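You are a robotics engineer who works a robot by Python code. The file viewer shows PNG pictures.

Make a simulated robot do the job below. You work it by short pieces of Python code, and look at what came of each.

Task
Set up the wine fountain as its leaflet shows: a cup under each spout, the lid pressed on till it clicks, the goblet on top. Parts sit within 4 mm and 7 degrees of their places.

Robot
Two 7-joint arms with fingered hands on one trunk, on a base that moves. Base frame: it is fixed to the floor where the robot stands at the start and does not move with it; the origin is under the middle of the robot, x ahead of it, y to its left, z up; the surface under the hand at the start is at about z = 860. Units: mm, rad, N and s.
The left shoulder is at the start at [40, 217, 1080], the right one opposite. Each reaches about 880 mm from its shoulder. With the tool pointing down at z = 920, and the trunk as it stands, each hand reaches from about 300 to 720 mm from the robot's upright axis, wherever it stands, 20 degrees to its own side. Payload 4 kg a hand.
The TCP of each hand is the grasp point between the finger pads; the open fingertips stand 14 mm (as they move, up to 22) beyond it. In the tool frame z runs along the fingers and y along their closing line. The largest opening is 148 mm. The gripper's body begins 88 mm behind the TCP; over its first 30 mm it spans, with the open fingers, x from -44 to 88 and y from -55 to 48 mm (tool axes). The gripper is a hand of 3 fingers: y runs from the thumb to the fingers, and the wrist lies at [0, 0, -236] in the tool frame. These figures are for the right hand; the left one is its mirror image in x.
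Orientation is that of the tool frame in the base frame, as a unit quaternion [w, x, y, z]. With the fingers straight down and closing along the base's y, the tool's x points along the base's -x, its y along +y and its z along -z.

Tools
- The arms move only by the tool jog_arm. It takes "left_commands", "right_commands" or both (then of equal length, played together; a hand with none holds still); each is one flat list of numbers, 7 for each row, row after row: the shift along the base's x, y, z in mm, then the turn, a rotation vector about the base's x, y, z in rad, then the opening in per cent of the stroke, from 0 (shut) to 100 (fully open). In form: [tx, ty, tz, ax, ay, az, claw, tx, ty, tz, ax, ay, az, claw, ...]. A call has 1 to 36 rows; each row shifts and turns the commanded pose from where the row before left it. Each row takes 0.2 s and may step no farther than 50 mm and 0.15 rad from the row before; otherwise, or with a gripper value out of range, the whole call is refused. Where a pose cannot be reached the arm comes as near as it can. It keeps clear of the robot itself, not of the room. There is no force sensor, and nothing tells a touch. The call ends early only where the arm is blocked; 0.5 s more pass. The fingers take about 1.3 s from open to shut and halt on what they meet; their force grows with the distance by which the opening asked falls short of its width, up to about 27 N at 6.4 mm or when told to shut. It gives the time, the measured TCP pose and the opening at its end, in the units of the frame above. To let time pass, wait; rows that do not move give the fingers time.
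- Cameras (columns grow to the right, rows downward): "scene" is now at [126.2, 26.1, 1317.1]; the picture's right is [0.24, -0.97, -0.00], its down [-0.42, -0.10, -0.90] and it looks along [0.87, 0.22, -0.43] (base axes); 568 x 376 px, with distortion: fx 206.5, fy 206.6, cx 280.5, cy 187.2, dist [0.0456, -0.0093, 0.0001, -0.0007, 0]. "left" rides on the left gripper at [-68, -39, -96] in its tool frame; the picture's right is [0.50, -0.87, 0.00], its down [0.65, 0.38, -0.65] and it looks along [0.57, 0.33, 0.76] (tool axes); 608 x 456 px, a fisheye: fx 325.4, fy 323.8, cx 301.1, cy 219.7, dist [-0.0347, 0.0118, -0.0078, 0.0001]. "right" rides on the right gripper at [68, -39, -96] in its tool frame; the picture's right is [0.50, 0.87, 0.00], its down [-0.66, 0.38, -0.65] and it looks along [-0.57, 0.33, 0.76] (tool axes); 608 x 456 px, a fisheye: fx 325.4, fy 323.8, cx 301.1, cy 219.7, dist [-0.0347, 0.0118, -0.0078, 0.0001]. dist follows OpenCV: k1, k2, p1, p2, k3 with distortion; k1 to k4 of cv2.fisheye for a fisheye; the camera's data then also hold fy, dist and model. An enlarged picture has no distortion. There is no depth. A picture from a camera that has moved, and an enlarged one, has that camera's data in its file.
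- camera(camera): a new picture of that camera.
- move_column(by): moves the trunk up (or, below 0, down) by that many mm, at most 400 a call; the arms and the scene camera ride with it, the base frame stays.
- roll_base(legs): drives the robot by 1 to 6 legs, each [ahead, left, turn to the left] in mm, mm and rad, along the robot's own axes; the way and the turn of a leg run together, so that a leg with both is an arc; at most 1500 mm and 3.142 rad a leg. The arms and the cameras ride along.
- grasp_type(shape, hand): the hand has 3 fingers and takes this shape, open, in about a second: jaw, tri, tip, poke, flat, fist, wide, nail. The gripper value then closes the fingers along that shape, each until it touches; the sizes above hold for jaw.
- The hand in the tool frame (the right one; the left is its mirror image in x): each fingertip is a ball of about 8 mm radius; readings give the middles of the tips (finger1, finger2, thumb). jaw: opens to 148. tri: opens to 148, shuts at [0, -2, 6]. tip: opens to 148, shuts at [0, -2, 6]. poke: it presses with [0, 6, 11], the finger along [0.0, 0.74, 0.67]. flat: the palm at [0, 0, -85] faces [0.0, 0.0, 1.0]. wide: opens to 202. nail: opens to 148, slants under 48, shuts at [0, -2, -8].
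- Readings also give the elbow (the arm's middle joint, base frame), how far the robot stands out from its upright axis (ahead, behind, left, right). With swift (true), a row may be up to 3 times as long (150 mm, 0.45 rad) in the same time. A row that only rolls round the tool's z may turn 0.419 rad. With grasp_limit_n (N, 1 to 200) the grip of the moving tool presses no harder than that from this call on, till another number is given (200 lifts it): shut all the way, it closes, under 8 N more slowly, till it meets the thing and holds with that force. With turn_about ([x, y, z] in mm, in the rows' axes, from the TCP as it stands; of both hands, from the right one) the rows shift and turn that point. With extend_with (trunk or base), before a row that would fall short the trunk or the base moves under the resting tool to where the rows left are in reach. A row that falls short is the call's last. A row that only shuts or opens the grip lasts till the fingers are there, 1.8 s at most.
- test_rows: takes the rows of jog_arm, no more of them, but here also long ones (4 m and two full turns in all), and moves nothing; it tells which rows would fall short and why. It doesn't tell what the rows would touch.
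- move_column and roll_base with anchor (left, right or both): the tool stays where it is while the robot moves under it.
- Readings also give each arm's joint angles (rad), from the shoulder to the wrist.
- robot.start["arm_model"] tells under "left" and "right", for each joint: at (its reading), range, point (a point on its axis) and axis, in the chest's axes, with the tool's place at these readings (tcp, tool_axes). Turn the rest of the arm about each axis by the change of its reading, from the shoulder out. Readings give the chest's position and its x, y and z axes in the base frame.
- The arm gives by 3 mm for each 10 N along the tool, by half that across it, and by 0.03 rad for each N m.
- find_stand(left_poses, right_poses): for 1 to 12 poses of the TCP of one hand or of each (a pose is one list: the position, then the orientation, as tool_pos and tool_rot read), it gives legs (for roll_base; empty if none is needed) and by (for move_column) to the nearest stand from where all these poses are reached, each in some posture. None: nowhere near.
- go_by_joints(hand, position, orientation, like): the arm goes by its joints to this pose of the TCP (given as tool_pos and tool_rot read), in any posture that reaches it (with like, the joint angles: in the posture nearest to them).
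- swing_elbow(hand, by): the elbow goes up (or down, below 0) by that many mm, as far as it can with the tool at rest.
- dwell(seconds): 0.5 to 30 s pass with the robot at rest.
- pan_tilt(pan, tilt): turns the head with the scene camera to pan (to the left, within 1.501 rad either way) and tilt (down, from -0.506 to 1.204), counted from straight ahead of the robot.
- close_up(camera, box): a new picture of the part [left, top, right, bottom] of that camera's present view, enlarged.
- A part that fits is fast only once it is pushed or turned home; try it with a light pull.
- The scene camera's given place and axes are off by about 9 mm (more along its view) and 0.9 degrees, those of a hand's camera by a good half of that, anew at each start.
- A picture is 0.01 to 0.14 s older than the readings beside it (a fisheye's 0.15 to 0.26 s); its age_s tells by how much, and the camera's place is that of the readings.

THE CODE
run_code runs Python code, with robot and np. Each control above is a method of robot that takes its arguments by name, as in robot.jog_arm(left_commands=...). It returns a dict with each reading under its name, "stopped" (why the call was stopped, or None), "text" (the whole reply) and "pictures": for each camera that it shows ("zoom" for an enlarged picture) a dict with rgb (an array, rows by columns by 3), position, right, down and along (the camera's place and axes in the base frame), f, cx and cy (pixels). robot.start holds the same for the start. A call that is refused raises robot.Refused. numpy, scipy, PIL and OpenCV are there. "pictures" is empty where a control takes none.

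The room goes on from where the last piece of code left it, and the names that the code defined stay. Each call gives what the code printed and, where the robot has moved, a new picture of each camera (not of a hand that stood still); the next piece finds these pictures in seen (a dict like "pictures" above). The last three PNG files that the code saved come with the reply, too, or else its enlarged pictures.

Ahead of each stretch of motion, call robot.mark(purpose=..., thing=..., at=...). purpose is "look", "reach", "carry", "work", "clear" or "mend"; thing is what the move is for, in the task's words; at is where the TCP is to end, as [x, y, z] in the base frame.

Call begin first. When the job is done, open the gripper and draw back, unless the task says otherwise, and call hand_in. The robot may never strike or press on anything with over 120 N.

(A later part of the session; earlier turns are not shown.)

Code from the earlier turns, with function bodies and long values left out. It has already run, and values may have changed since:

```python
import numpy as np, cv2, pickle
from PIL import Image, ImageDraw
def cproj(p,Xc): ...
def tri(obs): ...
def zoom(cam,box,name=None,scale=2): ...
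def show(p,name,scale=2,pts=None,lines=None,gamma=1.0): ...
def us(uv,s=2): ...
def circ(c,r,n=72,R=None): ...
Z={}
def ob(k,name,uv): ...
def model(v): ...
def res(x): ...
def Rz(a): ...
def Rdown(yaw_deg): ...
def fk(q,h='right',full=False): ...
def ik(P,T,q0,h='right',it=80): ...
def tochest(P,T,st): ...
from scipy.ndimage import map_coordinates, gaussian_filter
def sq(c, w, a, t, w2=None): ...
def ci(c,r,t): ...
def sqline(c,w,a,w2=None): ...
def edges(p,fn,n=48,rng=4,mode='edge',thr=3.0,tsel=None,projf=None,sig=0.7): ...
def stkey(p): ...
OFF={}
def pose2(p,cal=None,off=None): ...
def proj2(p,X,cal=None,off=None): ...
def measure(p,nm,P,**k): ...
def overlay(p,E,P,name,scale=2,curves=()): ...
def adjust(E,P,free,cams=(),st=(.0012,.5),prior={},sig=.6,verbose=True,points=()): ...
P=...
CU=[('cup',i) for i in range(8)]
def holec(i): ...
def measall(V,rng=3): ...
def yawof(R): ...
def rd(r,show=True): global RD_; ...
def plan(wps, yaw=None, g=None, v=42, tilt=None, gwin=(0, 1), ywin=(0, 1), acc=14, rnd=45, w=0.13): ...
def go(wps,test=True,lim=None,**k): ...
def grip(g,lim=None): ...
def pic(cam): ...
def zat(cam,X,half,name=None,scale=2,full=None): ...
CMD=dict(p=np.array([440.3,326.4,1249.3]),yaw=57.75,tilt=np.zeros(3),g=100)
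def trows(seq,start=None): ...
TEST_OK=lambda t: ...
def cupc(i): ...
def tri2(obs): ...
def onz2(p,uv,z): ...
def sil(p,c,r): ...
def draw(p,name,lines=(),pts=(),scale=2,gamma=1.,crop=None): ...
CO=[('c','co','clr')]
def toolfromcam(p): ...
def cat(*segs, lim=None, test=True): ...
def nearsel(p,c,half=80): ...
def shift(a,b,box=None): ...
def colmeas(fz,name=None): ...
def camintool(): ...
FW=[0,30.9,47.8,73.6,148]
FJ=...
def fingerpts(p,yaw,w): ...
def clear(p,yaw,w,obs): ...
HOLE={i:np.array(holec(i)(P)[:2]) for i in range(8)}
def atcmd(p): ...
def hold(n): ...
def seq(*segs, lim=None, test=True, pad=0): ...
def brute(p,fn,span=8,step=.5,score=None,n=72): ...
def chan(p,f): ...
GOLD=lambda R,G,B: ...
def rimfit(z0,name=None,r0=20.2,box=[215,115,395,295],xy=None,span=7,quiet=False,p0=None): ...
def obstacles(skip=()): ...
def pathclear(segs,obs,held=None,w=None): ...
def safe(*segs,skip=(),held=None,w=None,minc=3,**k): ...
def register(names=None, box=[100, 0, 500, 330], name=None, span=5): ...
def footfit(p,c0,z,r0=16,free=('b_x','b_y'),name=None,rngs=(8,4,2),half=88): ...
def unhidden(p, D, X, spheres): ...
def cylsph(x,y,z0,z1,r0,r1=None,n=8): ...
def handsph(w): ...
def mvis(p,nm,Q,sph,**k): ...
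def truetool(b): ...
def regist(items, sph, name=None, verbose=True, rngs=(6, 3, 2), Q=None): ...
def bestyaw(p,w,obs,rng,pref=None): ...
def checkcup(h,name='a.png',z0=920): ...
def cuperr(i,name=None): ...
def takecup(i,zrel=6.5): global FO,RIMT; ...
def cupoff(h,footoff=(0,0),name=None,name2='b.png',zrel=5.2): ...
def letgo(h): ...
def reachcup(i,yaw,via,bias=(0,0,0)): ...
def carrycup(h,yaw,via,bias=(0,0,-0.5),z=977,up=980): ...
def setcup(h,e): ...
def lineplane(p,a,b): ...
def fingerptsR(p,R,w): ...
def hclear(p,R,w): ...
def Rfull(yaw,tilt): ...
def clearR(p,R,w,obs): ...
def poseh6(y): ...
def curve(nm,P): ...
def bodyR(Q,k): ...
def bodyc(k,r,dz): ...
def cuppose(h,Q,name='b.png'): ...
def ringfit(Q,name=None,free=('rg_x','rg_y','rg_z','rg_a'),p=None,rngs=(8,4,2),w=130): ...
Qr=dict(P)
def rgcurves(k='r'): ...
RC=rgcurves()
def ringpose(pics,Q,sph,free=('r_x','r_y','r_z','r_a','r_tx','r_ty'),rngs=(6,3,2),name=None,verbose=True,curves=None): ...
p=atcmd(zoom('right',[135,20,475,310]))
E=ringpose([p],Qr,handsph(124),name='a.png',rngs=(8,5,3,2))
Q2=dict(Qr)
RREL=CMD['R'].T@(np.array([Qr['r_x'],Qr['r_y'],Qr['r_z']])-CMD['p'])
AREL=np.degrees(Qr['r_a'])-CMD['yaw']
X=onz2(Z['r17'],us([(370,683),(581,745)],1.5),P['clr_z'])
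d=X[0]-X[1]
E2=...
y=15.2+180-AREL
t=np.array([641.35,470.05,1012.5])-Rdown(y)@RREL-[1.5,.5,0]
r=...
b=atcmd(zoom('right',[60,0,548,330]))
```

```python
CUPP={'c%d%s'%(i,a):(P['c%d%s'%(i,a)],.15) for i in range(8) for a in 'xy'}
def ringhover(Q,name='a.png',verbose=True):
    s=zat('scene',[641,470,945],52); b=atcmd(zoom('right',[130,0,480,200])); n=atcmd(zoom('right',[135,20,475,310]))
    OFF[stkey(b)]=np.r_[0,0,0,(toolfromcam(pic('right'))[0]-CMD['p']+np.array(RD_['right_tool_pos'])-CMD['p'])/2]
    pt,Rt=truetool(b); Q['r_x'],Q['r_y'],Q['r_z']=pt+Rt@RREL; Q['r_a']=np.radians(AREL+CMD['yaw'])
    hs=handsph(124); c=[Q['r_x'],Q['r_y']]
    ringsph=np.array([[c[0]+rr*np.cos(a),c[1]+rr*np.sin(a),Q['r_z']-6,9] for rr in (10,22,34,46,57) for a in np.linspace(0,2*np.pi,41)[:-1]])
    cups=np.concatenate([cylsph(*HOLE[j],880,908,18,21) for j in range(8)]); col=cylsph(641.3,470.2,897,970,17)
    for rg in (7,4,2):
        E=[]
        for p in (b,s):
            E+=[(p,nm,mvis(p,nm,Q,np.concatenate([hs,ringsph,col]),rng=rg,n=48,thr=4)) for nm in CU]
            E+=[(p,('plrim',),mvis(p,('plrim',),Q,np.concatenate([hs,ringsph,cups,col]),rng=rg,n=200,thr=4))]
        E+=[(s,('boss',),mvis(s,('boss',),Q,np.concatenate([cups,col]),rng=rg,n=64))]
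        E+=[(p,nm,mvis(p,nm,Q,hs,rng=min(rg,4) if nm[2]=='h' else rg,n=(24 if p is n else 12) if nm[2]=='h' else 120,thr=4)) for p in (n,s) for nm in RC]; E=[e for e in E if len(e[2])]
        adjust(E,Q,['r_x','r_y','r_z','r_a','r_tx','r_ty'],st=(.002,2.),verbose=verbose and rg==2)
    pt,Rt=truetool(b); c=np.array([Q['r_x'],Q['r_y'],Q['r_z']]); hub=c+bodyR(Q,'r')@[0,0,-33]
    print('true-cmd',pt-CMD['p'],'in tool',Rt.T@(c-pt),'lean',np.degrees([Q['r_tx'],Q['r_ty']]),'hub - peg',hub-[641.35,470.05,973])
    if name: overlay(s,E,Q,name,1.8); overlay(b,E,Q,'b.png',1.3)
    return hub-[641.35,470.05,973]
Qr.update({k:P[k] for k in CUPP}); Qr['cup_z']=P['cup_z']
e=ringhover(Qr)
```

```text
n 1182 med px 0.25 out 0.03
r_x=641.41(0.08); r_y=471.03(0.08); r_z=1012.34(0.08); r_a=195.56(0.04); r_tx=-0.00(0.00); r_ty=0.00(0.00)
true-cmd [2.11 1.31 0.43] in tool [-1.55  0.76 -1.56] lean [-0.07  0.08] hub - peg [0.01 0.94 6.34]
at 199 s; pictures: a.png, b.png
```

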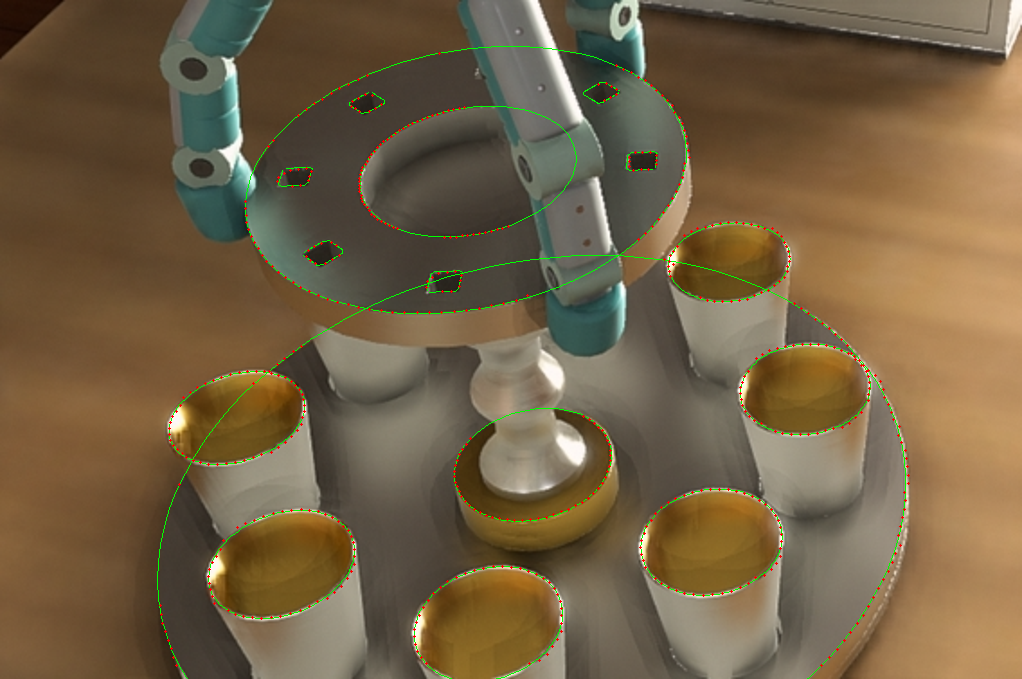

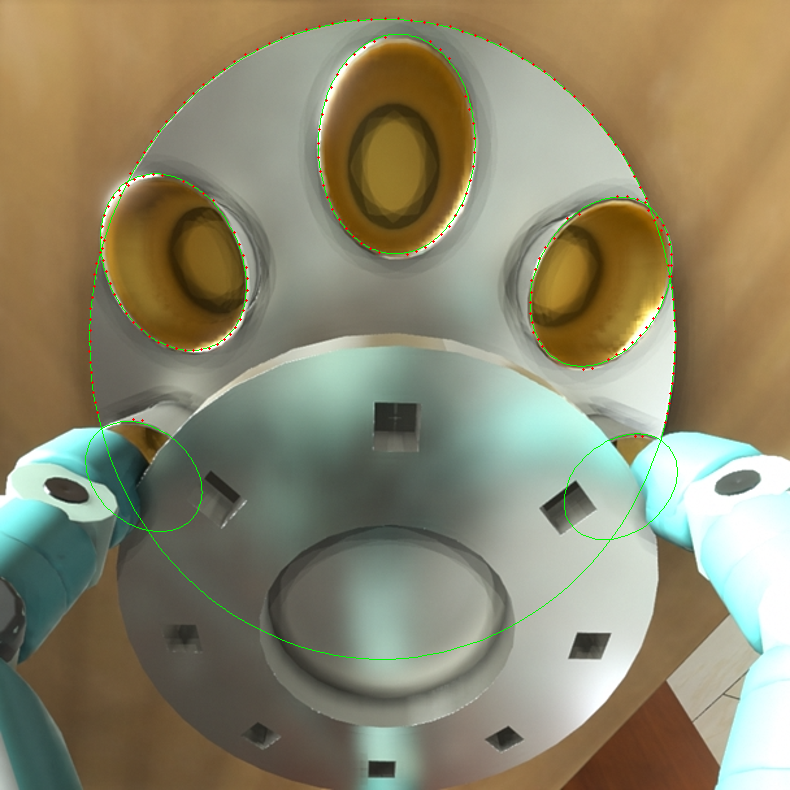

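```python
r=seq(([CMD['p']+[-.3,-.3,-6]],dict(v=4,acc=3,yaw=CMD['yaw']-.3)),pad=2)
e=ringhover(Qr,None)
draw(pic('scene'),'a.png',scale=.5)
```

```text
t 200.5 stop None | cmd [ 639.38  467.75 1004.34] yaw 76.7 | read-cmd [ 0.62 -0.85  0.16] [ 0.04  0.32 -0.04] | w 122.8 q [ 1.56  0.82 -1.3   1.58 -2.42  2.31  1.16] chest z 1165.0
n 1179 med px 0.26 out 0.04
r_x=640.82(0.08); r_y=469.81(0.07); r_z=1005.79(0.08); r_a=194.82(0.04); r_tx=-0.00(0.00); r_ty=0.01(0.00)
true-cmd [ 1.88  0.31 -0.01] in tool [-1.6   0.85 -1.45] lean [-0.05  0.41] hub - peg [-0.77 -0.27 -0.21]
at 201 s; pictures: scene, right, a.png
```

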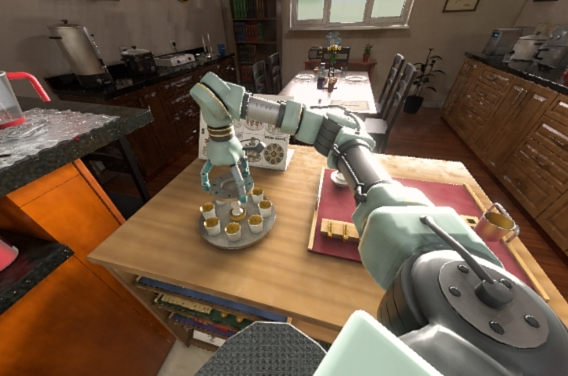

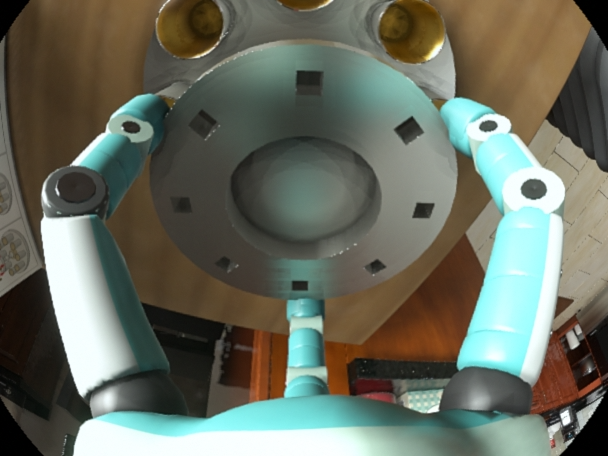

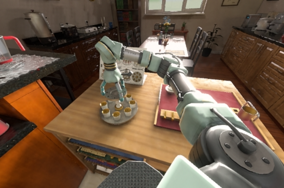

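```python
r=seq(([CMD['p']+[.6,.3,-1],CMD['p']+[.6,.3,-5]],dict(v=2.5,acc=2.5,rnd=.5)),pad=1)
e=ringhover(Qr,None)
draw(pic('scene'),'a.png',scale=.2)
```

```text
t 202.0 stop None | cmd [639.98 468.05 999.34] yaw 76.7 | read-cmd [ 1.62 -0.25 -0.04] [ 0.04  0.32 -0.04] | w 122.8 q [ 1.55  0.82 -1.3   1.58 -2.42  2.3   1.16] chest z 1165.0
n 1171 med px 0.25 out 0.04
r_x=641.60(0.07); r_y=470.42(0.07); r_z=1000.89(0.07); r_a=194.85(0.04); r_tx=-0.00(0.00); r_ty=0.01(0.00)
true-cmd [2.19 0.57 0.16] in tool [-1.62  0.98 -1.38] lean [-0.09  0.46] hub - peg [-0.01  0.31 -5.1 ]
at 202 s; pictures: scene, right, a.png
```

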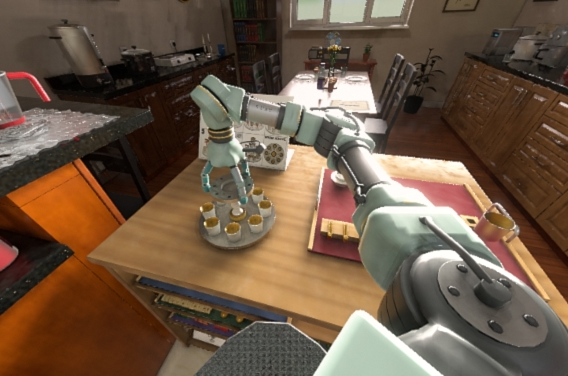

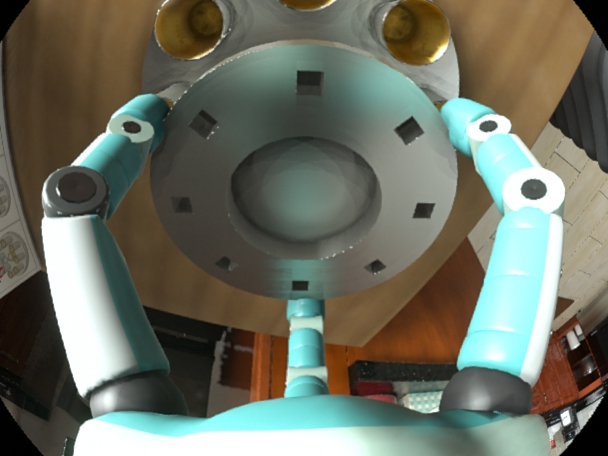

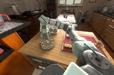

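```python
r=seq(([CMD['p']+[0,0,-9]],dict(v=3,acc=2.5)),pad=1)
e=ringhover(Qr,None)
draw(pic('scene'),'a.png',scale=.2)
```

```text
t 203.7 stop None | cmd [639.98 468.05 990.34] yaw 76.7 | read-cmd [ 0.72 -0.85  1.76] [0.18 0.14 0.05] | w 122.5 q [ 1.53  0.82 -1.29  1.59 -2.43  2.29  1.17] chest z 1165.0
n 1152 med px 0.25 out 0.03
r_x=641.15(0.07); r_y=470.30(0.06); r_z=993.67(0.07); r_a=194.88(0.04); r_tx=0.00(0.00); r_ty=0.00(0.00)
true-cmd [1.75 0.38 1.53] in tool [-1.68  1.   -1.79] lean [0.05 0.12] hub - peg [ -0.26   0.28 -12.33]
at 204 s; pictures: scene, right, a.png
```

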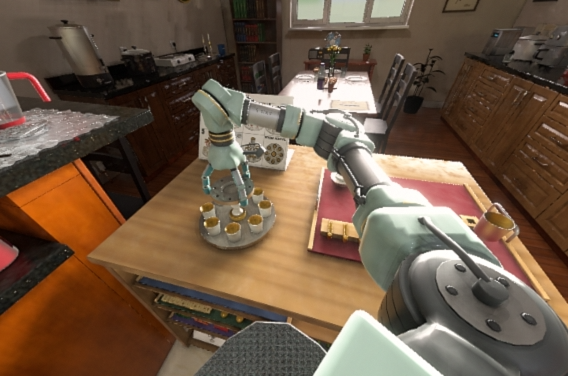

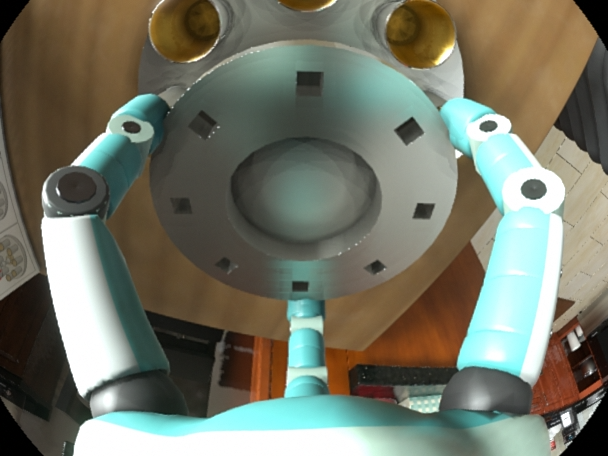

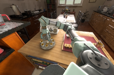

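```python
robot.mark(purpose='clear',thing='ring (distributor)',at=[640,468,1030])
r=seq(('g',95),([CMD['p']+[0,0,42]],dict(v=20,acc=10)))
Z['ringA']=atcmd(zoom('right',[135,0,475,290])); Z['ringAb']=atcmd(zoom('right',[130,0,480,200]))
FIX=[(674,-212,32,974),(900,140,45,897),(641.3,470.2,63,995)]+[(x,220.7-(x-770)*.029,4,926.5) for x in range(722,825,5)]
robot.mark(purpose='reach',thing='spout',at=[623,169,902])
r=safe(([(630,330,1035),(621.5,169.5,990),(621.5,169.5,926)],dict(yaw=178.3,g=24,rnd=50,gwin=(.3,.85),ywin=(0,.9),acc=11)),pad=4)
Z['sp0']=atcmd(zoom('right',[215,75,395,255])); show(Z['sp0'],'a.png',2)
Z['ringS']=zat('scene',[641,470,945],52,'b.png',2); Z['sp0s']=zat('scene',[622,172,905],30,'c.png',1.8)
```

```text
t 206.2 stop None | cmd [ 639.98  468.05 1032.34] yaw 76.7 | read-cmd [ 1.32 -1.05 -0.34] [ 0.04  0.32 -0.04] | w 141.0 q [ 1.64  0.81 -1.33  1.55 -2.41  2.36  1.12] chest z 1165.0
clear fingers 23.1 [ 638.98  454.3  1032.61] | held 99.0 None
t 211.6 stop None | cmd [621.5 169.5 926. ] yaw 178.3 | read-cmd [ 1.8 -1.6  1. ] [-0.11  0.12 -0.02] | w 36.9 q [ 1.58  1.7  -1.59  2.33 -2.19  1.9  -0.51] chest z 1164.4
at 212 s; pictures: scene, right, a.png, b.png, c.png
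```

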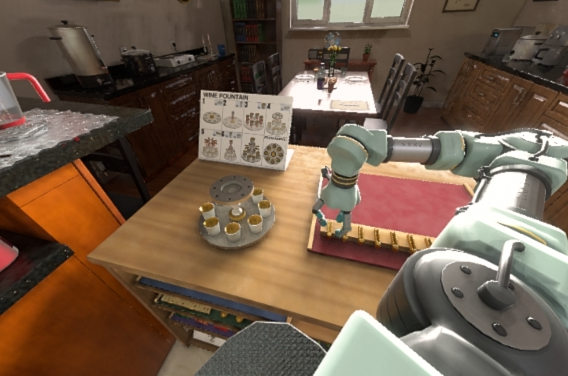

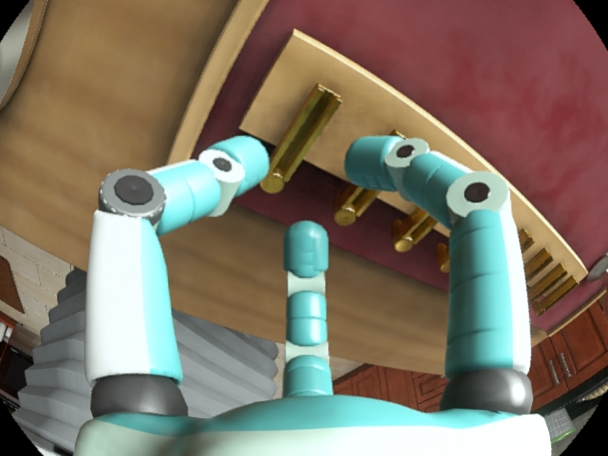

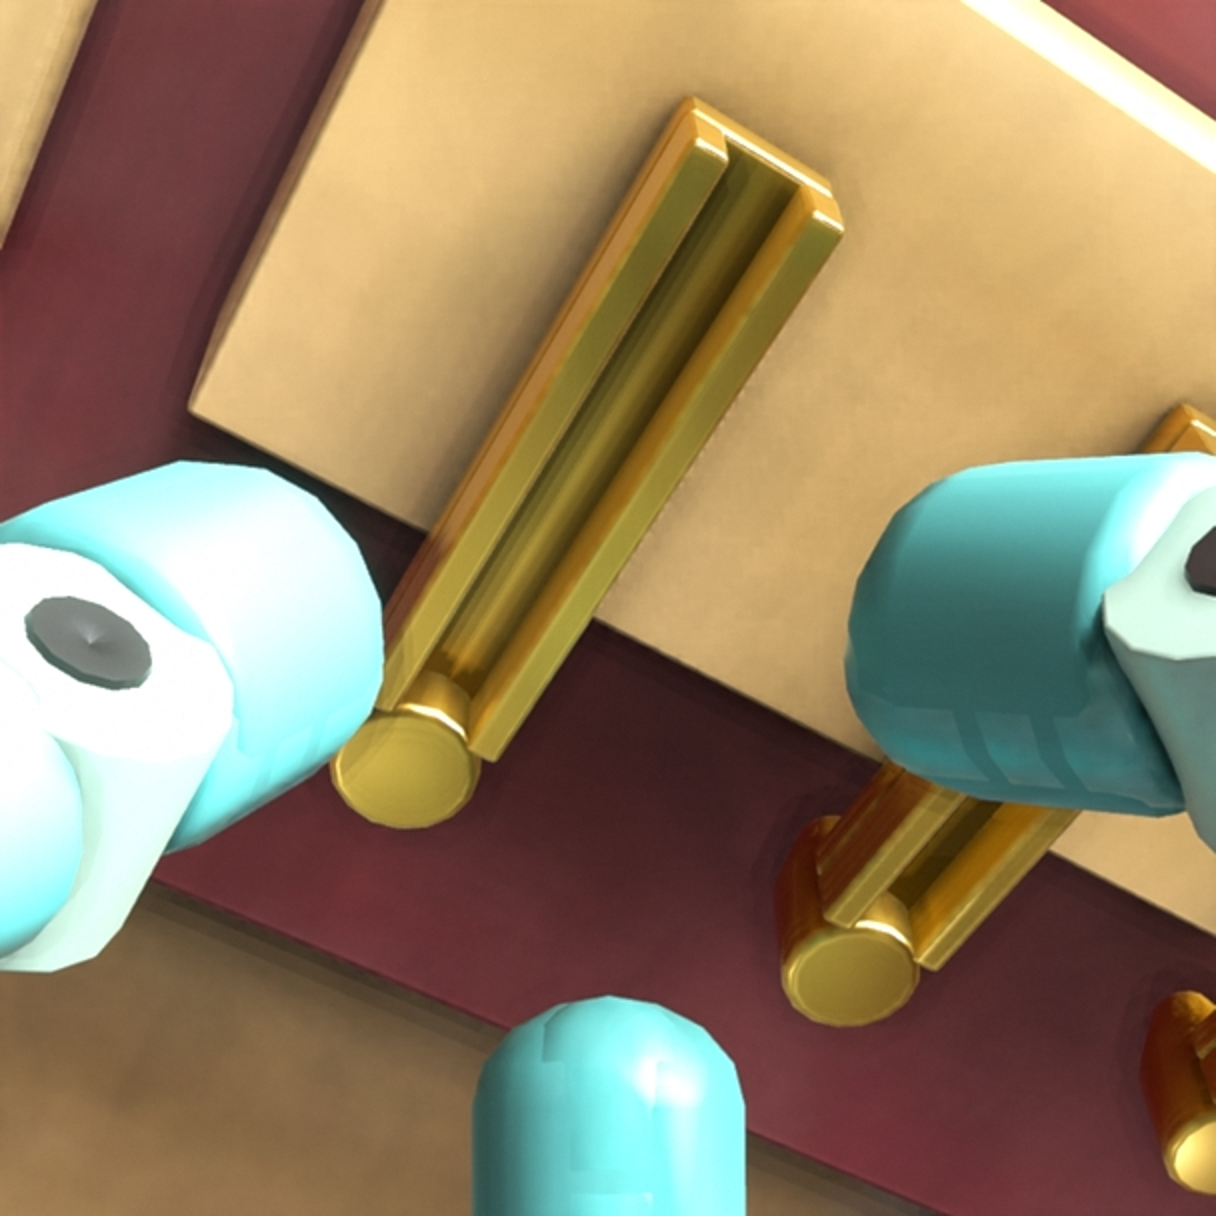

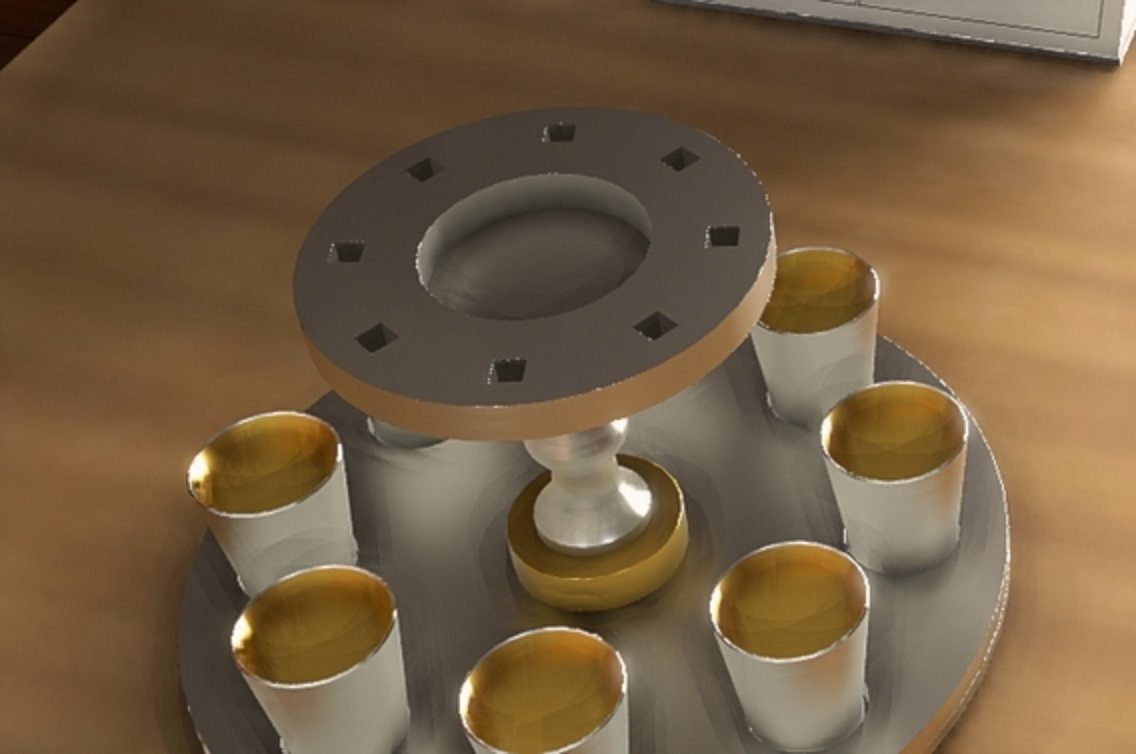

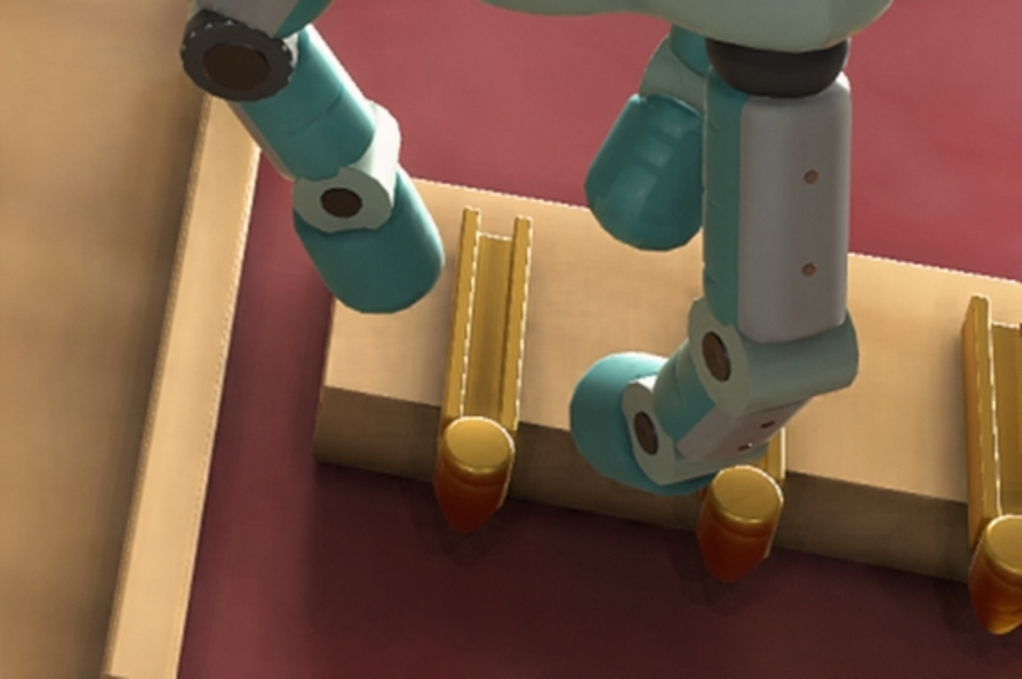

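```python
def spR(Q,k='s'): return Rz(Q[k+'_a'])@cv2.Rodrigues(np.array([Q[k+'_roll'],0,0.]))[0]@cv2.Rodrigues(np.array([0,Q[k+'_pitch'],0.]))[0]
def spT(Q,X,k='s'): return np.array(X,float)@spR(Q,k).T+[Q[k+'_x'],Q[k+'_y'],Q[k+'_z']]
SP=dict(s_x=605,s_y=175,s_z=898,s_a=np.radians(-1.7),s_roll=0.,s_pitch=0.,L=55,W=6.2,Wi=3.2,Hh=10,h1=6,x0=4.5,hr=6.2,hz=0.,rk_x=620,rk_y=200)
pt=lambda f:(lambda Q:spT(Q,f(Q)))
a,s=Z['sp0'],Z['sp0s']
PTS=[(a,pt(lambda Q:[0,0,Q['hz']]),us((406,768))),(s,pt(lambda Q:[0,0,Q['hz']]),us((478,445),1.8)),
 (a,pt(lambda Q:[Q['L'],Q['W'],0]),us((693,146))),(a,pt(lambda Q:[Q['L'],Q['Wi'],0]),us((727,162))),(a,pt(lambda Q:[Q['L'],-Q['Wi'],0]),us((810,217))),(a,pt(lambda Q:[Q['L'],-Q['W'],0]),us((845,231))),
 (a,pt(lambda Q:[Q['L'],Q['W'],-Q['h1']]),us((691,110))),(a,pt(lambda Q:[Q['L'],-Q['W'],-Q['h1']]),us((833,197))),(a,pt(lambda Q:[Q['L'],Q['W'],-Q['Hh']]),us((691,94))),(a,pt(lambda Q:[Q['L'],-Q['W'],-Q['Hh']]),us((830,179))),
 (a,pt(lambda Q:[Q['x0'],-Q['W'],0]),us((496,763))),(a,pt(lambda Q:[Q['x0'],-Q['Wi'],0]),us((469,749))),(a,pt(lambda Q:[Q['x0'],Q['Wi'],0]),us((394,708))),
 (s,pt(lambda Q:[Q['L'],Q['W'],0]),us((463,207),1.8)),(s,pt(lambda Q:[Q['L'],Q['Wi'],0]),us((480,209),1.8)),(s,pt(lambda Q:[Q['L'],-Q['Wi'],0]),us((516,216),1.8)),(s,pt(lambda Q:[Q['L'],-Q['W'],0]),us((532,218),1.8)),
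 (a,lambda Q:[Q['rk_x'],Q['rk_y'],Q['s_z']-Q['Hh']],us((189,410))),(s,lambda Q:[Q['rk_x'],Q['rk_y'],Q['s_z']-Q['Hh']],us((322,387),1.8))]
OFF[stkey(a)]=np.array([0,0,0,1.8,-1,.5]); OFF[stkey(s)]=np.zeros(6)
adjust([],SP,['s_x','s_y','s_z','s_a','L','W','Wi','Hh','h1','x0','hz','rk_x','rk_y'],st=None,points=PTS,sig=1)
def seg(a,b,tag): return ('f',lambda Q,t:spT(Q,np.outer(1-t,a(Q))+np.outer(t,b(Q))),tag)
SC={'head':('f',lambda Q,t:spT(Q,ci([0,0,Q['hz']],Q['hr'],t)),'head'),
 'farout':seg(lambda Q:[Q['x0']+1,-Q['W'],0],lambda Q:[Q['L']-1,-Q['W'],0],'l'),
 'farin':seg(lambda Q:[Q['x0']+3,-Q['Wi'],0],lambda Q:[Q['L']-1,-Q['Wi'],0],'l'),
 'nearin':seg(lambda Q:[Q['x0']+3,Q['Wi'],0],lambda Q:[Q['L']-1,Q['Wi'],0],'l'),
 'nearout':seg(lambda Q:[Q['x0']+3,Q['W'],0],lambda Q:[Q['L']-1,Q['W'],0],'l'),
 'nearbot':seg(lambda Q:[Q['x0']+3,Q['W'],-Q['Hh']],lambda Q:[Q['L']-1.5,Q['W'],-Q['Hh']],'l'),
 'tailbot':seg(lambda Q:[Q['L'],Q['W']-1,-Q['Hh']],lambda Q:[Q['L'],1-Q['W'],-Q['Hh']],'t'),
 'tailfar':seg(lambda Q:[Q['L'],-Q['W'],-Q['Hh']+1],lambda Q:[Q['L'],-Q['W'],-1],'t'),
 'wallend':seg(lambda Q:[Q['x0'],-Q['W']+.4,0],lambda Q:[Q['x0'],-Q['Wi']-1.2,0],'t')}
overlay(a,[],SP,'a.png',2,list(SC.values())); overlay(s,[],SP,'b.png',2,list(SC.values()))
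print(tri2([(a,us((852,973))),(s,us((743,494),1.8))]))
```

```text
n 38 med px 0.34 out 0.05
s_x=605.78(0.20); s_y=175.96(0.10); s_z=896.43(0.19); s_a=-1.66(0.13); L=52.45(0.21); W=5.79(0.06); Wi=3.32(0.08); Hh=10.17(0.30); h1=6.83(0.38); x0=4.24(0.26); hz=-0.18(0.33); rk_x=621.02(0.18); rk_y=201.93(0.14)
(array([604.71, 133.  , 896.2 ]), [0.31, 0.31])
at 212 s; pictures: a.png, b.png
```

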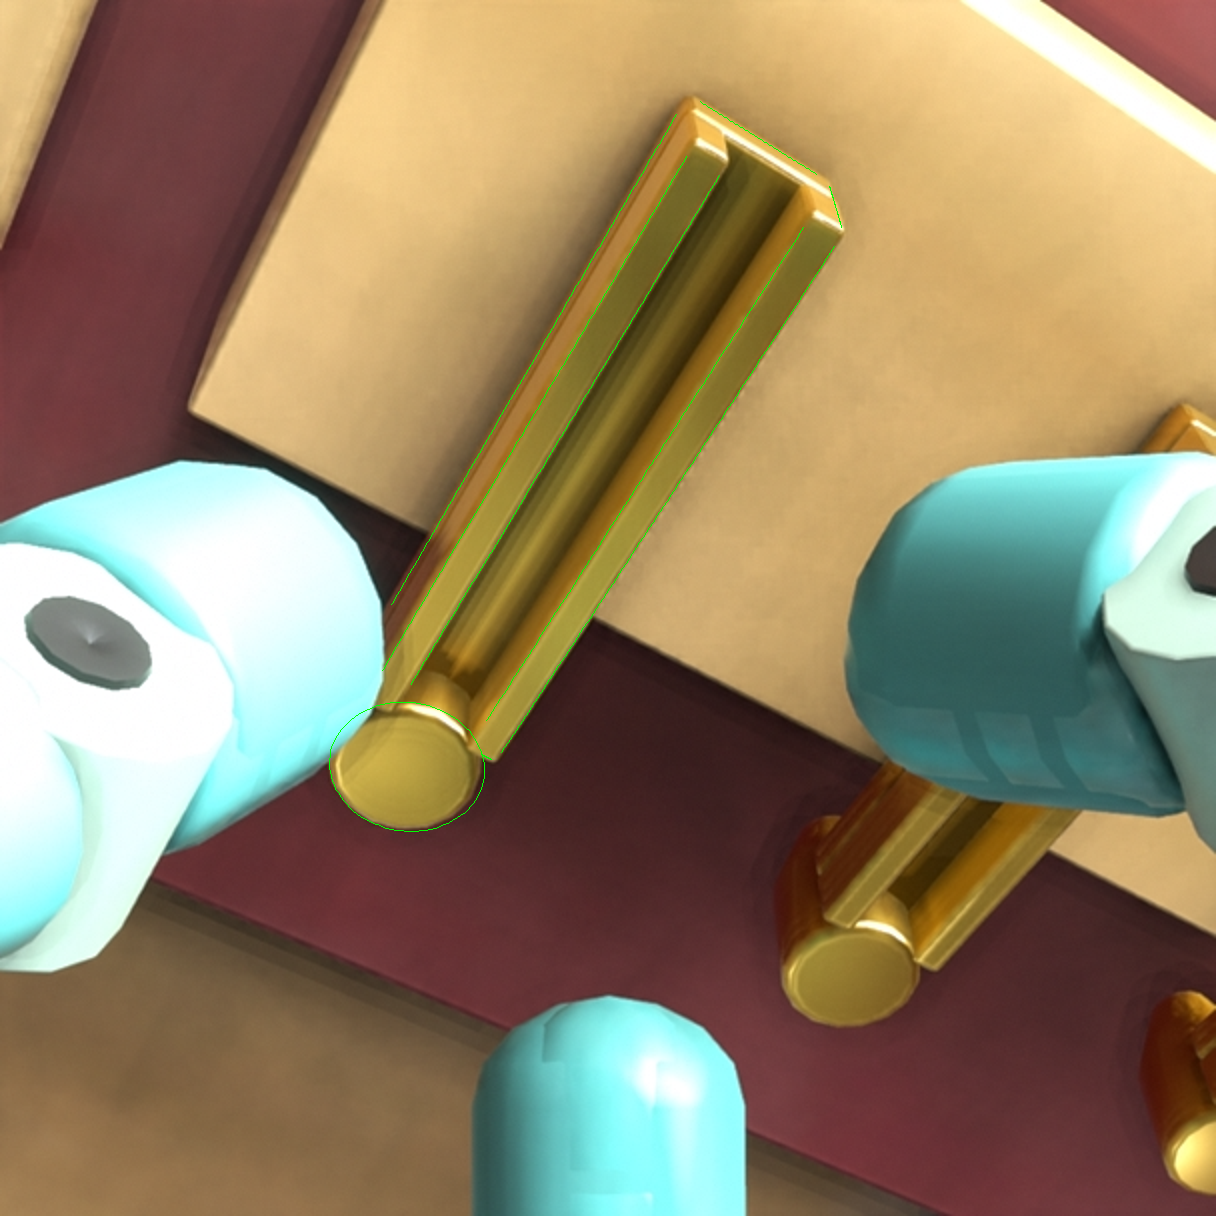

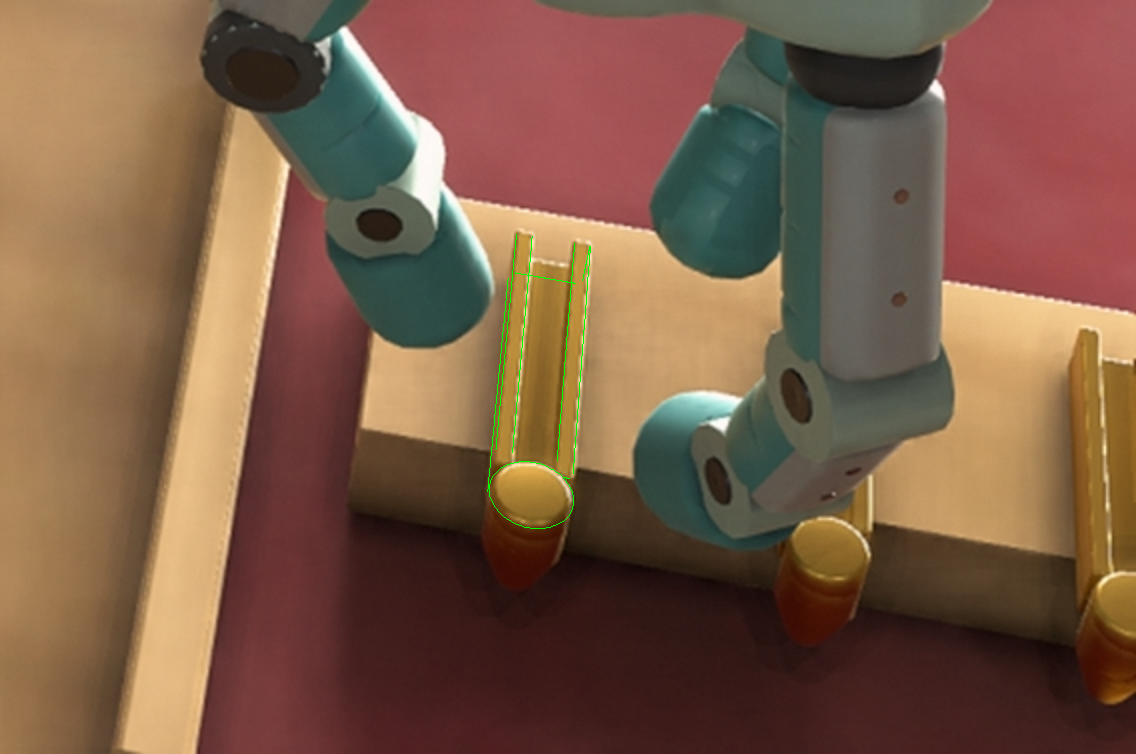

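```python
lib8=r'''
YEL=lambda R,G,B:np.clip(255*((R+G)/2-B-np.maximum(G-R,0)*1.5-np.maximum(R-1.7*G,0))/((R+G)/2+B+10),0,255)
def spcurves(p,Q,bev=.6):
    # outline of the spout as this camera sees it; each curve runs so that the edge normal points inward
    R=spR(Q); C=R.T@(pose2(p)[1]-[Q['s_x'],Q['s_y'],Q['s_z']]); out=[]
    sy=1 if C[1]>0 else -1; inside=abs(C[1])<Q['W']; xa=Q['x0']+2.5
    def add(fa,fb,outward,n,tag):
        a,b=np.array(fa(Q),float),np.array(fb(Q),float); e=(b-a)/np.linalg.norm(b-a); nn=np.cross(e,(a+b)/2-C); nn/=np.linalg.norm(nn)
        if nn@outward<0: nn=-nn
        fn=lambda Q,t:spT(Q,np.outer(1-t,fa(Q))+np.outer(t,fb(Q))+bev*nn)
        u=proj2(p,np.r_[fn(Q,np.array([0.,1.])),spT(Q,[a-nn])]); T=u[1]-u[0]
        if np.array([T[1],-T[0]])@(u[2]-u[0])<0: out.append((('f',lambda Q,t:fn(Q,1-t),tag),n))
        else: out.append((('f',fn,tag),n))
    w=lambda Q:Q['W']-bev; zb=lambda Q:-Q['Hh']+bev; Lx=lambda Q:Q['L']-bev
    add(lambda Q:[xa,-sy*w(Q),-bev],lambda Q:[Lx(Q)-1,-sy*w(Q),-bev],np.array([0,-sy,1.]),50,'far')
    add(lambda Q:[xa+1,sy*w(Q),-bev if inside else zb(Q)],lambda Q:[Lx(Q)-1,sy*w(Q),-bev if inside else zb(Q)],np.array([0,sy,-.3]),50,'near')
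    if C[0]>Q['L']:
        add(lambda Q:[Lx(Q),-w(Q)+1,zb(Q)],lambda Q:[Lx(Q),w(Q)-1,zb(Q)],np.array([1,0,-1.]),20,'tail')
        if not inside: add(lambda Q:[Lx(Q),-sy*w(Q),zb(Q)+1],lambda Q:[Lx(Q),-sy*w(Q),-1.5],np.array([.3,-sy,0]),8,'tailv')
    else:
        for s_ in (1,-1): add(lambda Q,s_=s_:[Lx(Q),s_*(Q['Wi']+.8),-bev],lambda Q,s_=s_:[Lx(Q),s_*(w(Q)-.3),-bev],np.array([1,0,1.]),3,'tail')
        if not inside and abs(C[1])>.3*abs(C[0]): add(lambda Q:[Lx(Q),sy*w(Q),zb(Q)+1],lambda Q:[Lx(Q),sy*w(Q),-1.5],np.array([1,.3*sy,0]),6,'tailv')
    az=np.arctan2(C[1],C[0])+np.pi; ang=az+np.radians(np.linspace(-80,80,33)); ang=ang[np.cos(ang)<.5]
    if len(ang)>4:
        cut=np.where(np.abs(np.diff(ang))>.1)[0]
        for g in np.split(ang,cut+1):
            if len(g)<4: continue
            el=np.arctan2(C[2],np.hypot(C[0],C[1]))
            def fn(Q,t,a0=g[0],a1=g[-1]):
                a=a0+(a1-a0)*t; k=np.cos(a-az)/np.tan(el); nr=1/np.sqrt(1+k*k)
                return spT(Q,np.c_[(Q['hr']-bev+bev*nr)*np.cos(a),(Q['hr']-bev+bev*nr)*np.sin(a),Q['hz']-bev+bev*k*nr])
            u=proj2(p,np.r_[fn(Q,np.array([.5,.51])),spT(Q,[[0,0,0]])]); T=u[1]-u[0]
            out.append((('f',fn if np.array([T[1],-T[0]])@(u[2]-u[0])>0 else (lambda Q,t,fn=fn:fn(Q,1-t)),'head'),len(g)))
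    return out
def tipspheres(pad=1.0):
    # the fingers as they are bent now, in the commanded frame
    tips=np.array(RD_['right_fingertips']); out=[]
    for tp in tips:
        r=np.hypot(tp[0],tp[1]); w=2*(r-8); j=[np.interp(w,FW,FJ[:,i]) for i in range(4)]; e=np.array([tp[0],tp[1],0])/r
        az=min((30,150,270),key=lambda a:-np.cos(np.radians(a))*e[0]-np.sin(np.radians(a))*e[1]); e=np.array([np.cos(np.radians(az)),np.sin(np.radians(az)),0]); n=np.array([-e[1],e[0],0])
        ch=np.array([[r+1,7,8],[j[0],j[1],9],[j[2],j[3],10.5],[46,-91,12]]); S=np.concatenate([np.linspace(ch[i],ch[i+1],8) for i in range(3)])
        for l in (-2.5,2.5): out.append(np.c_[(np.outer(S[:,0],e)+l*n+np.outer(S[:,1],[0,0,1]))@CMD['R'].T+CMD['p'],S[:,2]+pad])
    out.append([[*(CMD['p']+CMD['R']@[0,0,z]),50] for z in (-125,-150,-190)]); out.append([[*(CMD['p']+CMD['R']@[78,-45,-108]),24]])
    return np.concatenate(out)
def spedges(p,Q,sph,rng,thr=10):
    if 'yel' not in p: p['yel']=chan(p,YEL)
    y=p['yel']; E=[]
    for nm,n in spcurves(p,Q):
        D=mvis(y,nm,Q,sph,rng=rng,n=n,mode='+',thr=thr)
        if len(D): E.append((y,nm,D))
    return E
def showE(p,E,Q,name,scale=1.5,lines=(),crop=None):
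    im=draw(p,None,lines,scale=scale); d=ImageDraw.Draw(im)
    for e in E:
        if e[0] is p or e[0] is p.get('yel'):
            d.line([tuple(x) for x in (proj2(p,curve(e[1],Q)(np.linspace(0,.99999,60)))+.5)*scale-.5],fill=(0,255,0))
            for u,v in (e[2][:,1:3]+.5)*scale-.5: d.ellipse([u-1,v-1,u+1,v+1],fill=(255,0,0))
    if crop: im=im.crop(crop)
    if name: im.save(name)
    return im
def spbrute(p,Q,sph,span=4,step=.5):
    if 'yel' not in p: p['yel']=chan(p,YEL)
    g=gaussian_filter(p['yel']['rgb'][:,:,0].astype(np.float32),2.); gy,gx=np.gradient(g); H,W=g.shape; X=[];N=[]
    for nm,n in spcurves(p,Q):
        t=(np.arange(n)+.5)/n; x=curve(nm,Q)(t); T=proj2(p,curve(nm,Q)(t+1e-3))-proj2(p,x); T/=np.linalg.norm(T,axis=1)[:,None]
        k=unhidden(p,np.arange(n),x,sph); X.append(x[k]); N.append(np.c_[T[:,1],-T[:,0]][k])
    X=np.concatenate(X);N=np.concatenate(N); R,C=pose2(p); best=(-9,0,0)
    for dx in np.arange(-span,span+.01,step/2):
        for dy in np.arange(-span,span+.01,step/2):
            a=cproj(p,(X+[dx,dy,0]-C)@R); u=np.clip(a[:,0].round().astype(int),0,W-1); v=np.clip(a[:,1].round().astype(int),0,H-1)
            s=np.sqrt(np.maximum(gx[v,u]*N[:,0]+gy[v,u]*N[:,1],0)).mean()
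            if s>best[0]: best=(s,dx,dy)
    Q['s_x']+=best[1];Q['s_y']+=best[2]
'''
open('lib8.py','w').write(lib8); exec(lib8)
SP.update(W=5.95,hr=6.0,hz=0.,Hh=10.); sph=tipspheres()
for rg in (4,3,2):
    E=spedges(a,SP,sph,rg)+spedges(s,SP,sph,min(rg,2.5))
    adjust(E,SP,['s_x','s_y','s_z','s_a','L','W','hr','Hh'],st=None,verbose=rg==2,prior={'Hh':(10,.1)})
showE(a,E,SP,'a.png',1.8); showE(s,E,SP,'b.png',3,crop=(600,250,1100,950))
```

```text
n 246 med px 0.33 out 0.08
s_x=606.42(0.06); s_y=176.37(0.03); s_z=898.19(0.08); s_a=-1.86(0.04); L=49.87(0.07); W=5.72(0.01); hr=5.84(0.04); Hh=10.17(0.10)
at 212 s; pictures: a.png, b.png
```

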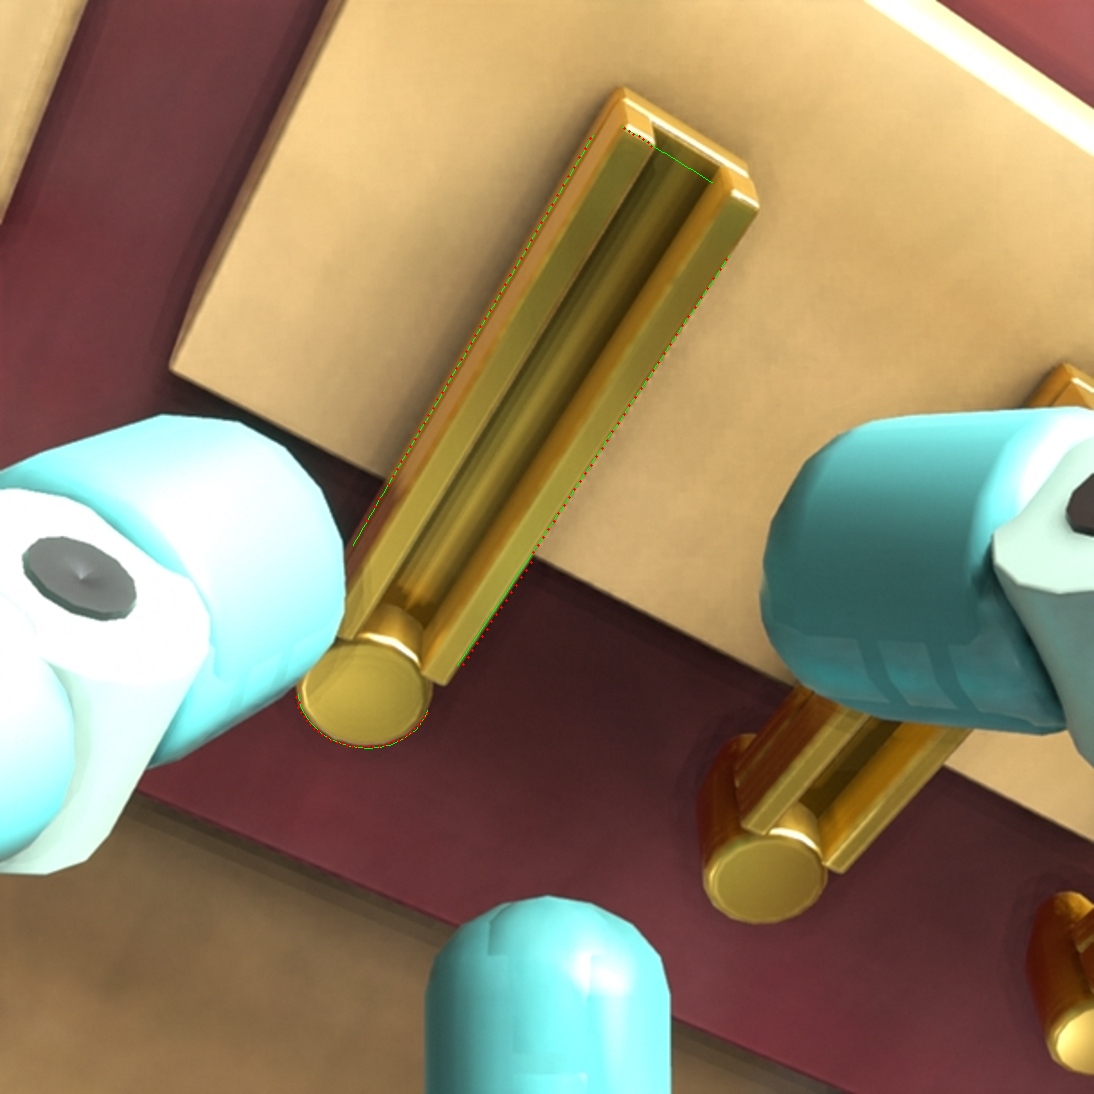

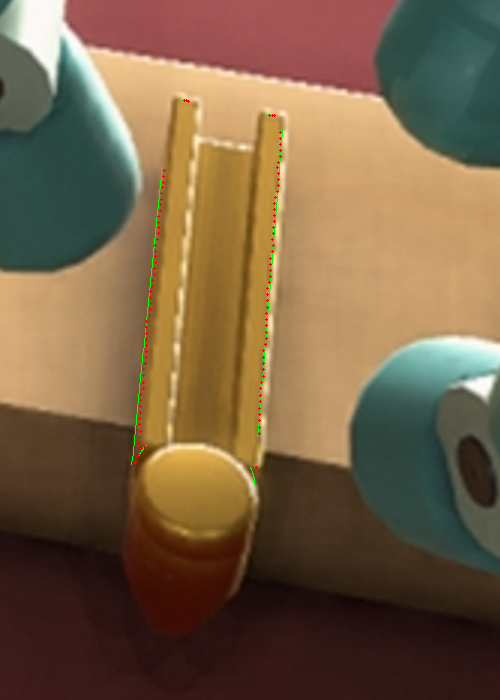

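```python
SP.update(L=52.4,W=5.85,hr=5.95,Hh=10.1,s_z=896.4)
def rackfit(Q,name=None,z0=896.4,zs=1.0,span=4):
    a=atcmd(zoom('right',[215,75,395,255])); OFF.pop(stkey(a),None); sph=tipspheres(); Q=dict(Q,s_z=z0,s_roll=0.,s_pitch=0.); spbrute(a,Q,sph,span)
    for rg in (5,3,2):
        E=[e for e in spedges(a,Q,sph,rg) if e[1][2] in('far','near','head')]
        E+=[(a,nm,mvis(a,nm,Q,sph,rng=rg,n=n,thr=5)) for nm,n in spcurves(a,Q) if nm[2]=='tail']; E=[e for e in E if len(e[2])]
        adjust(E,Q,['s_x','s_y','s_z','s_a'],st=None,verbose=0,prior={'s_z':(z0,zs)},sig=1)
    if name: showE(a,E,Q,name,1.3)
    print('spout',np.array([Q['s_x'],Q['s_y'],Q['s_z']]),'a %.2f'%np.degrees(Q['s_a']),'head in tool',CMD['R'].T@(np.array([Q['s_x'],Q['s_y'],Q['s_z']])-CMD['p'])); return Q
Q=rackfit(dict(SP,s_x=604,s_y=177),'a.png')
def graspat(Q,xb=21,d=5.8,dz=5.6): return np.array([Q['s_x'],Q['s_y'],Q['s_z']+dz])+Rz(Q['s_a'])@[xb,-d,0]
print(graspat(Q))
```

```text
spout [603.21 176.9  895.57] a -1.84 head in tool [-18.5   -6.85  30.43]
[624.02 170.43 901.17]
at 212 s; pictures: a.png
```

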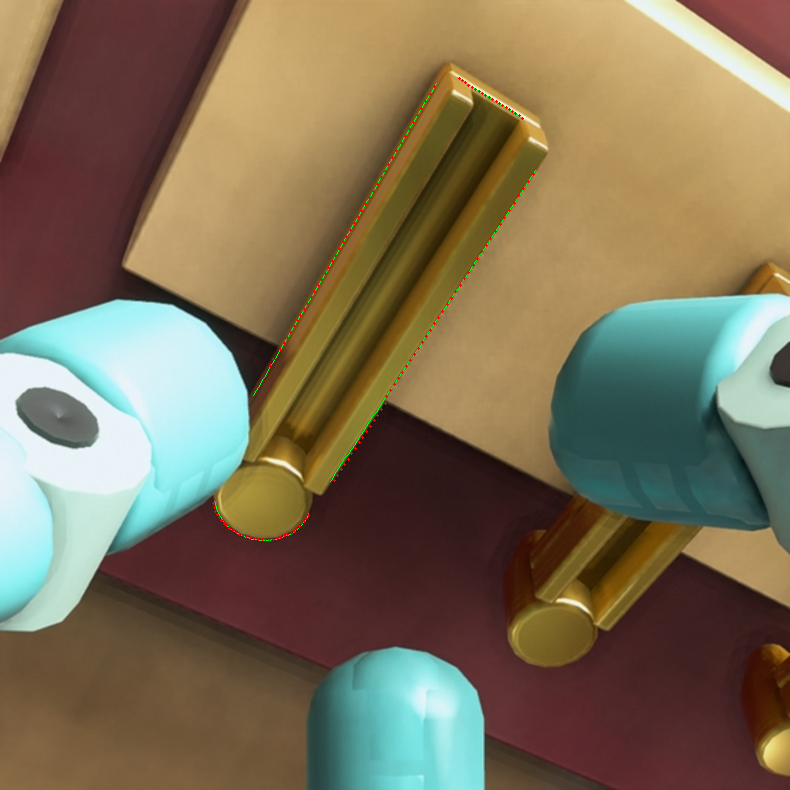

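```python
HL=seg(lambda Q:[Q['L']-.25,-2.8,-6.85],lambda Q:[Q['L']-.25,2.8,-6.85],'hl')
def rackfit(Q,name=None,z0=896.4,zs=1.0,span=4):
    a=atcmd(zoom('right',[215,85,395,265])); OFF.pop(stkey(a),None); sph=tipspheres(); Q=dict(Q,s_z=z0,s_roll=0.,s_pitch=0.); spbrute(a,Q,sph,span)
    for rg in (6,3,2):
        E=[e for e in spedges(a,Q,sph,rg) if e[1][2] in('far','near','head')]+[(a,HL,mvis(a,HL,Q,sph,rng=rg+1,n=16,thr=10,mode='ridge'))]; E=[e for e in E if len(e[2])]
        adjust(E,Q,['s_x','s_y','s_z','s_a'],st=None,verbose=0,prior={'s_z':(z0,zs)},sig=1)
    if name: showE(a,E,Q,name,1.3)
    print('spout',np.array([Q['s_x'],Q['s_y'],Q['s_z']]),'a %.2f'%np.degrees(Q['s_a']),'head in tool',CMD['R'].T@(np.array([Q['s_x'],Q['s_y'],Q['s_z']])-CMD['p'])); return Q
Q=rackfit(Q); t=graspat(Q)
r=seq(([(*t[:2],916),t],dict(v=9,acc=6)),pad=1)
Q=rackfit(Q,'a.png'); print('left',graspat(Q)-CMD['p']); s=zat('scene',[622,172,900],22,'b.png',1.8)
```

```text
spout [604.62 177.28 897.34] a -1.85 head in tool [-17.11  -7.28  28.66]
t 212.8 stop None | cmd [625.42 170.81 902.94] yaw 178.3 | read-cmd [ 0.38 -1.71 -0.74] [-0.11  0.12 -0.02] | w 36.8 q [ 1.54  1.69 -1.65  2.31 -2.2   1.8  -0.47] chest z 1164.4
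spout [604.67 177.06 895.6 ] a -2.20 head in tool [-20.92  -5.63   7.33]
left [ 0.02 -0.35 -1.73]
at 213 s; pictures: scene, right, a.png, b.png
```

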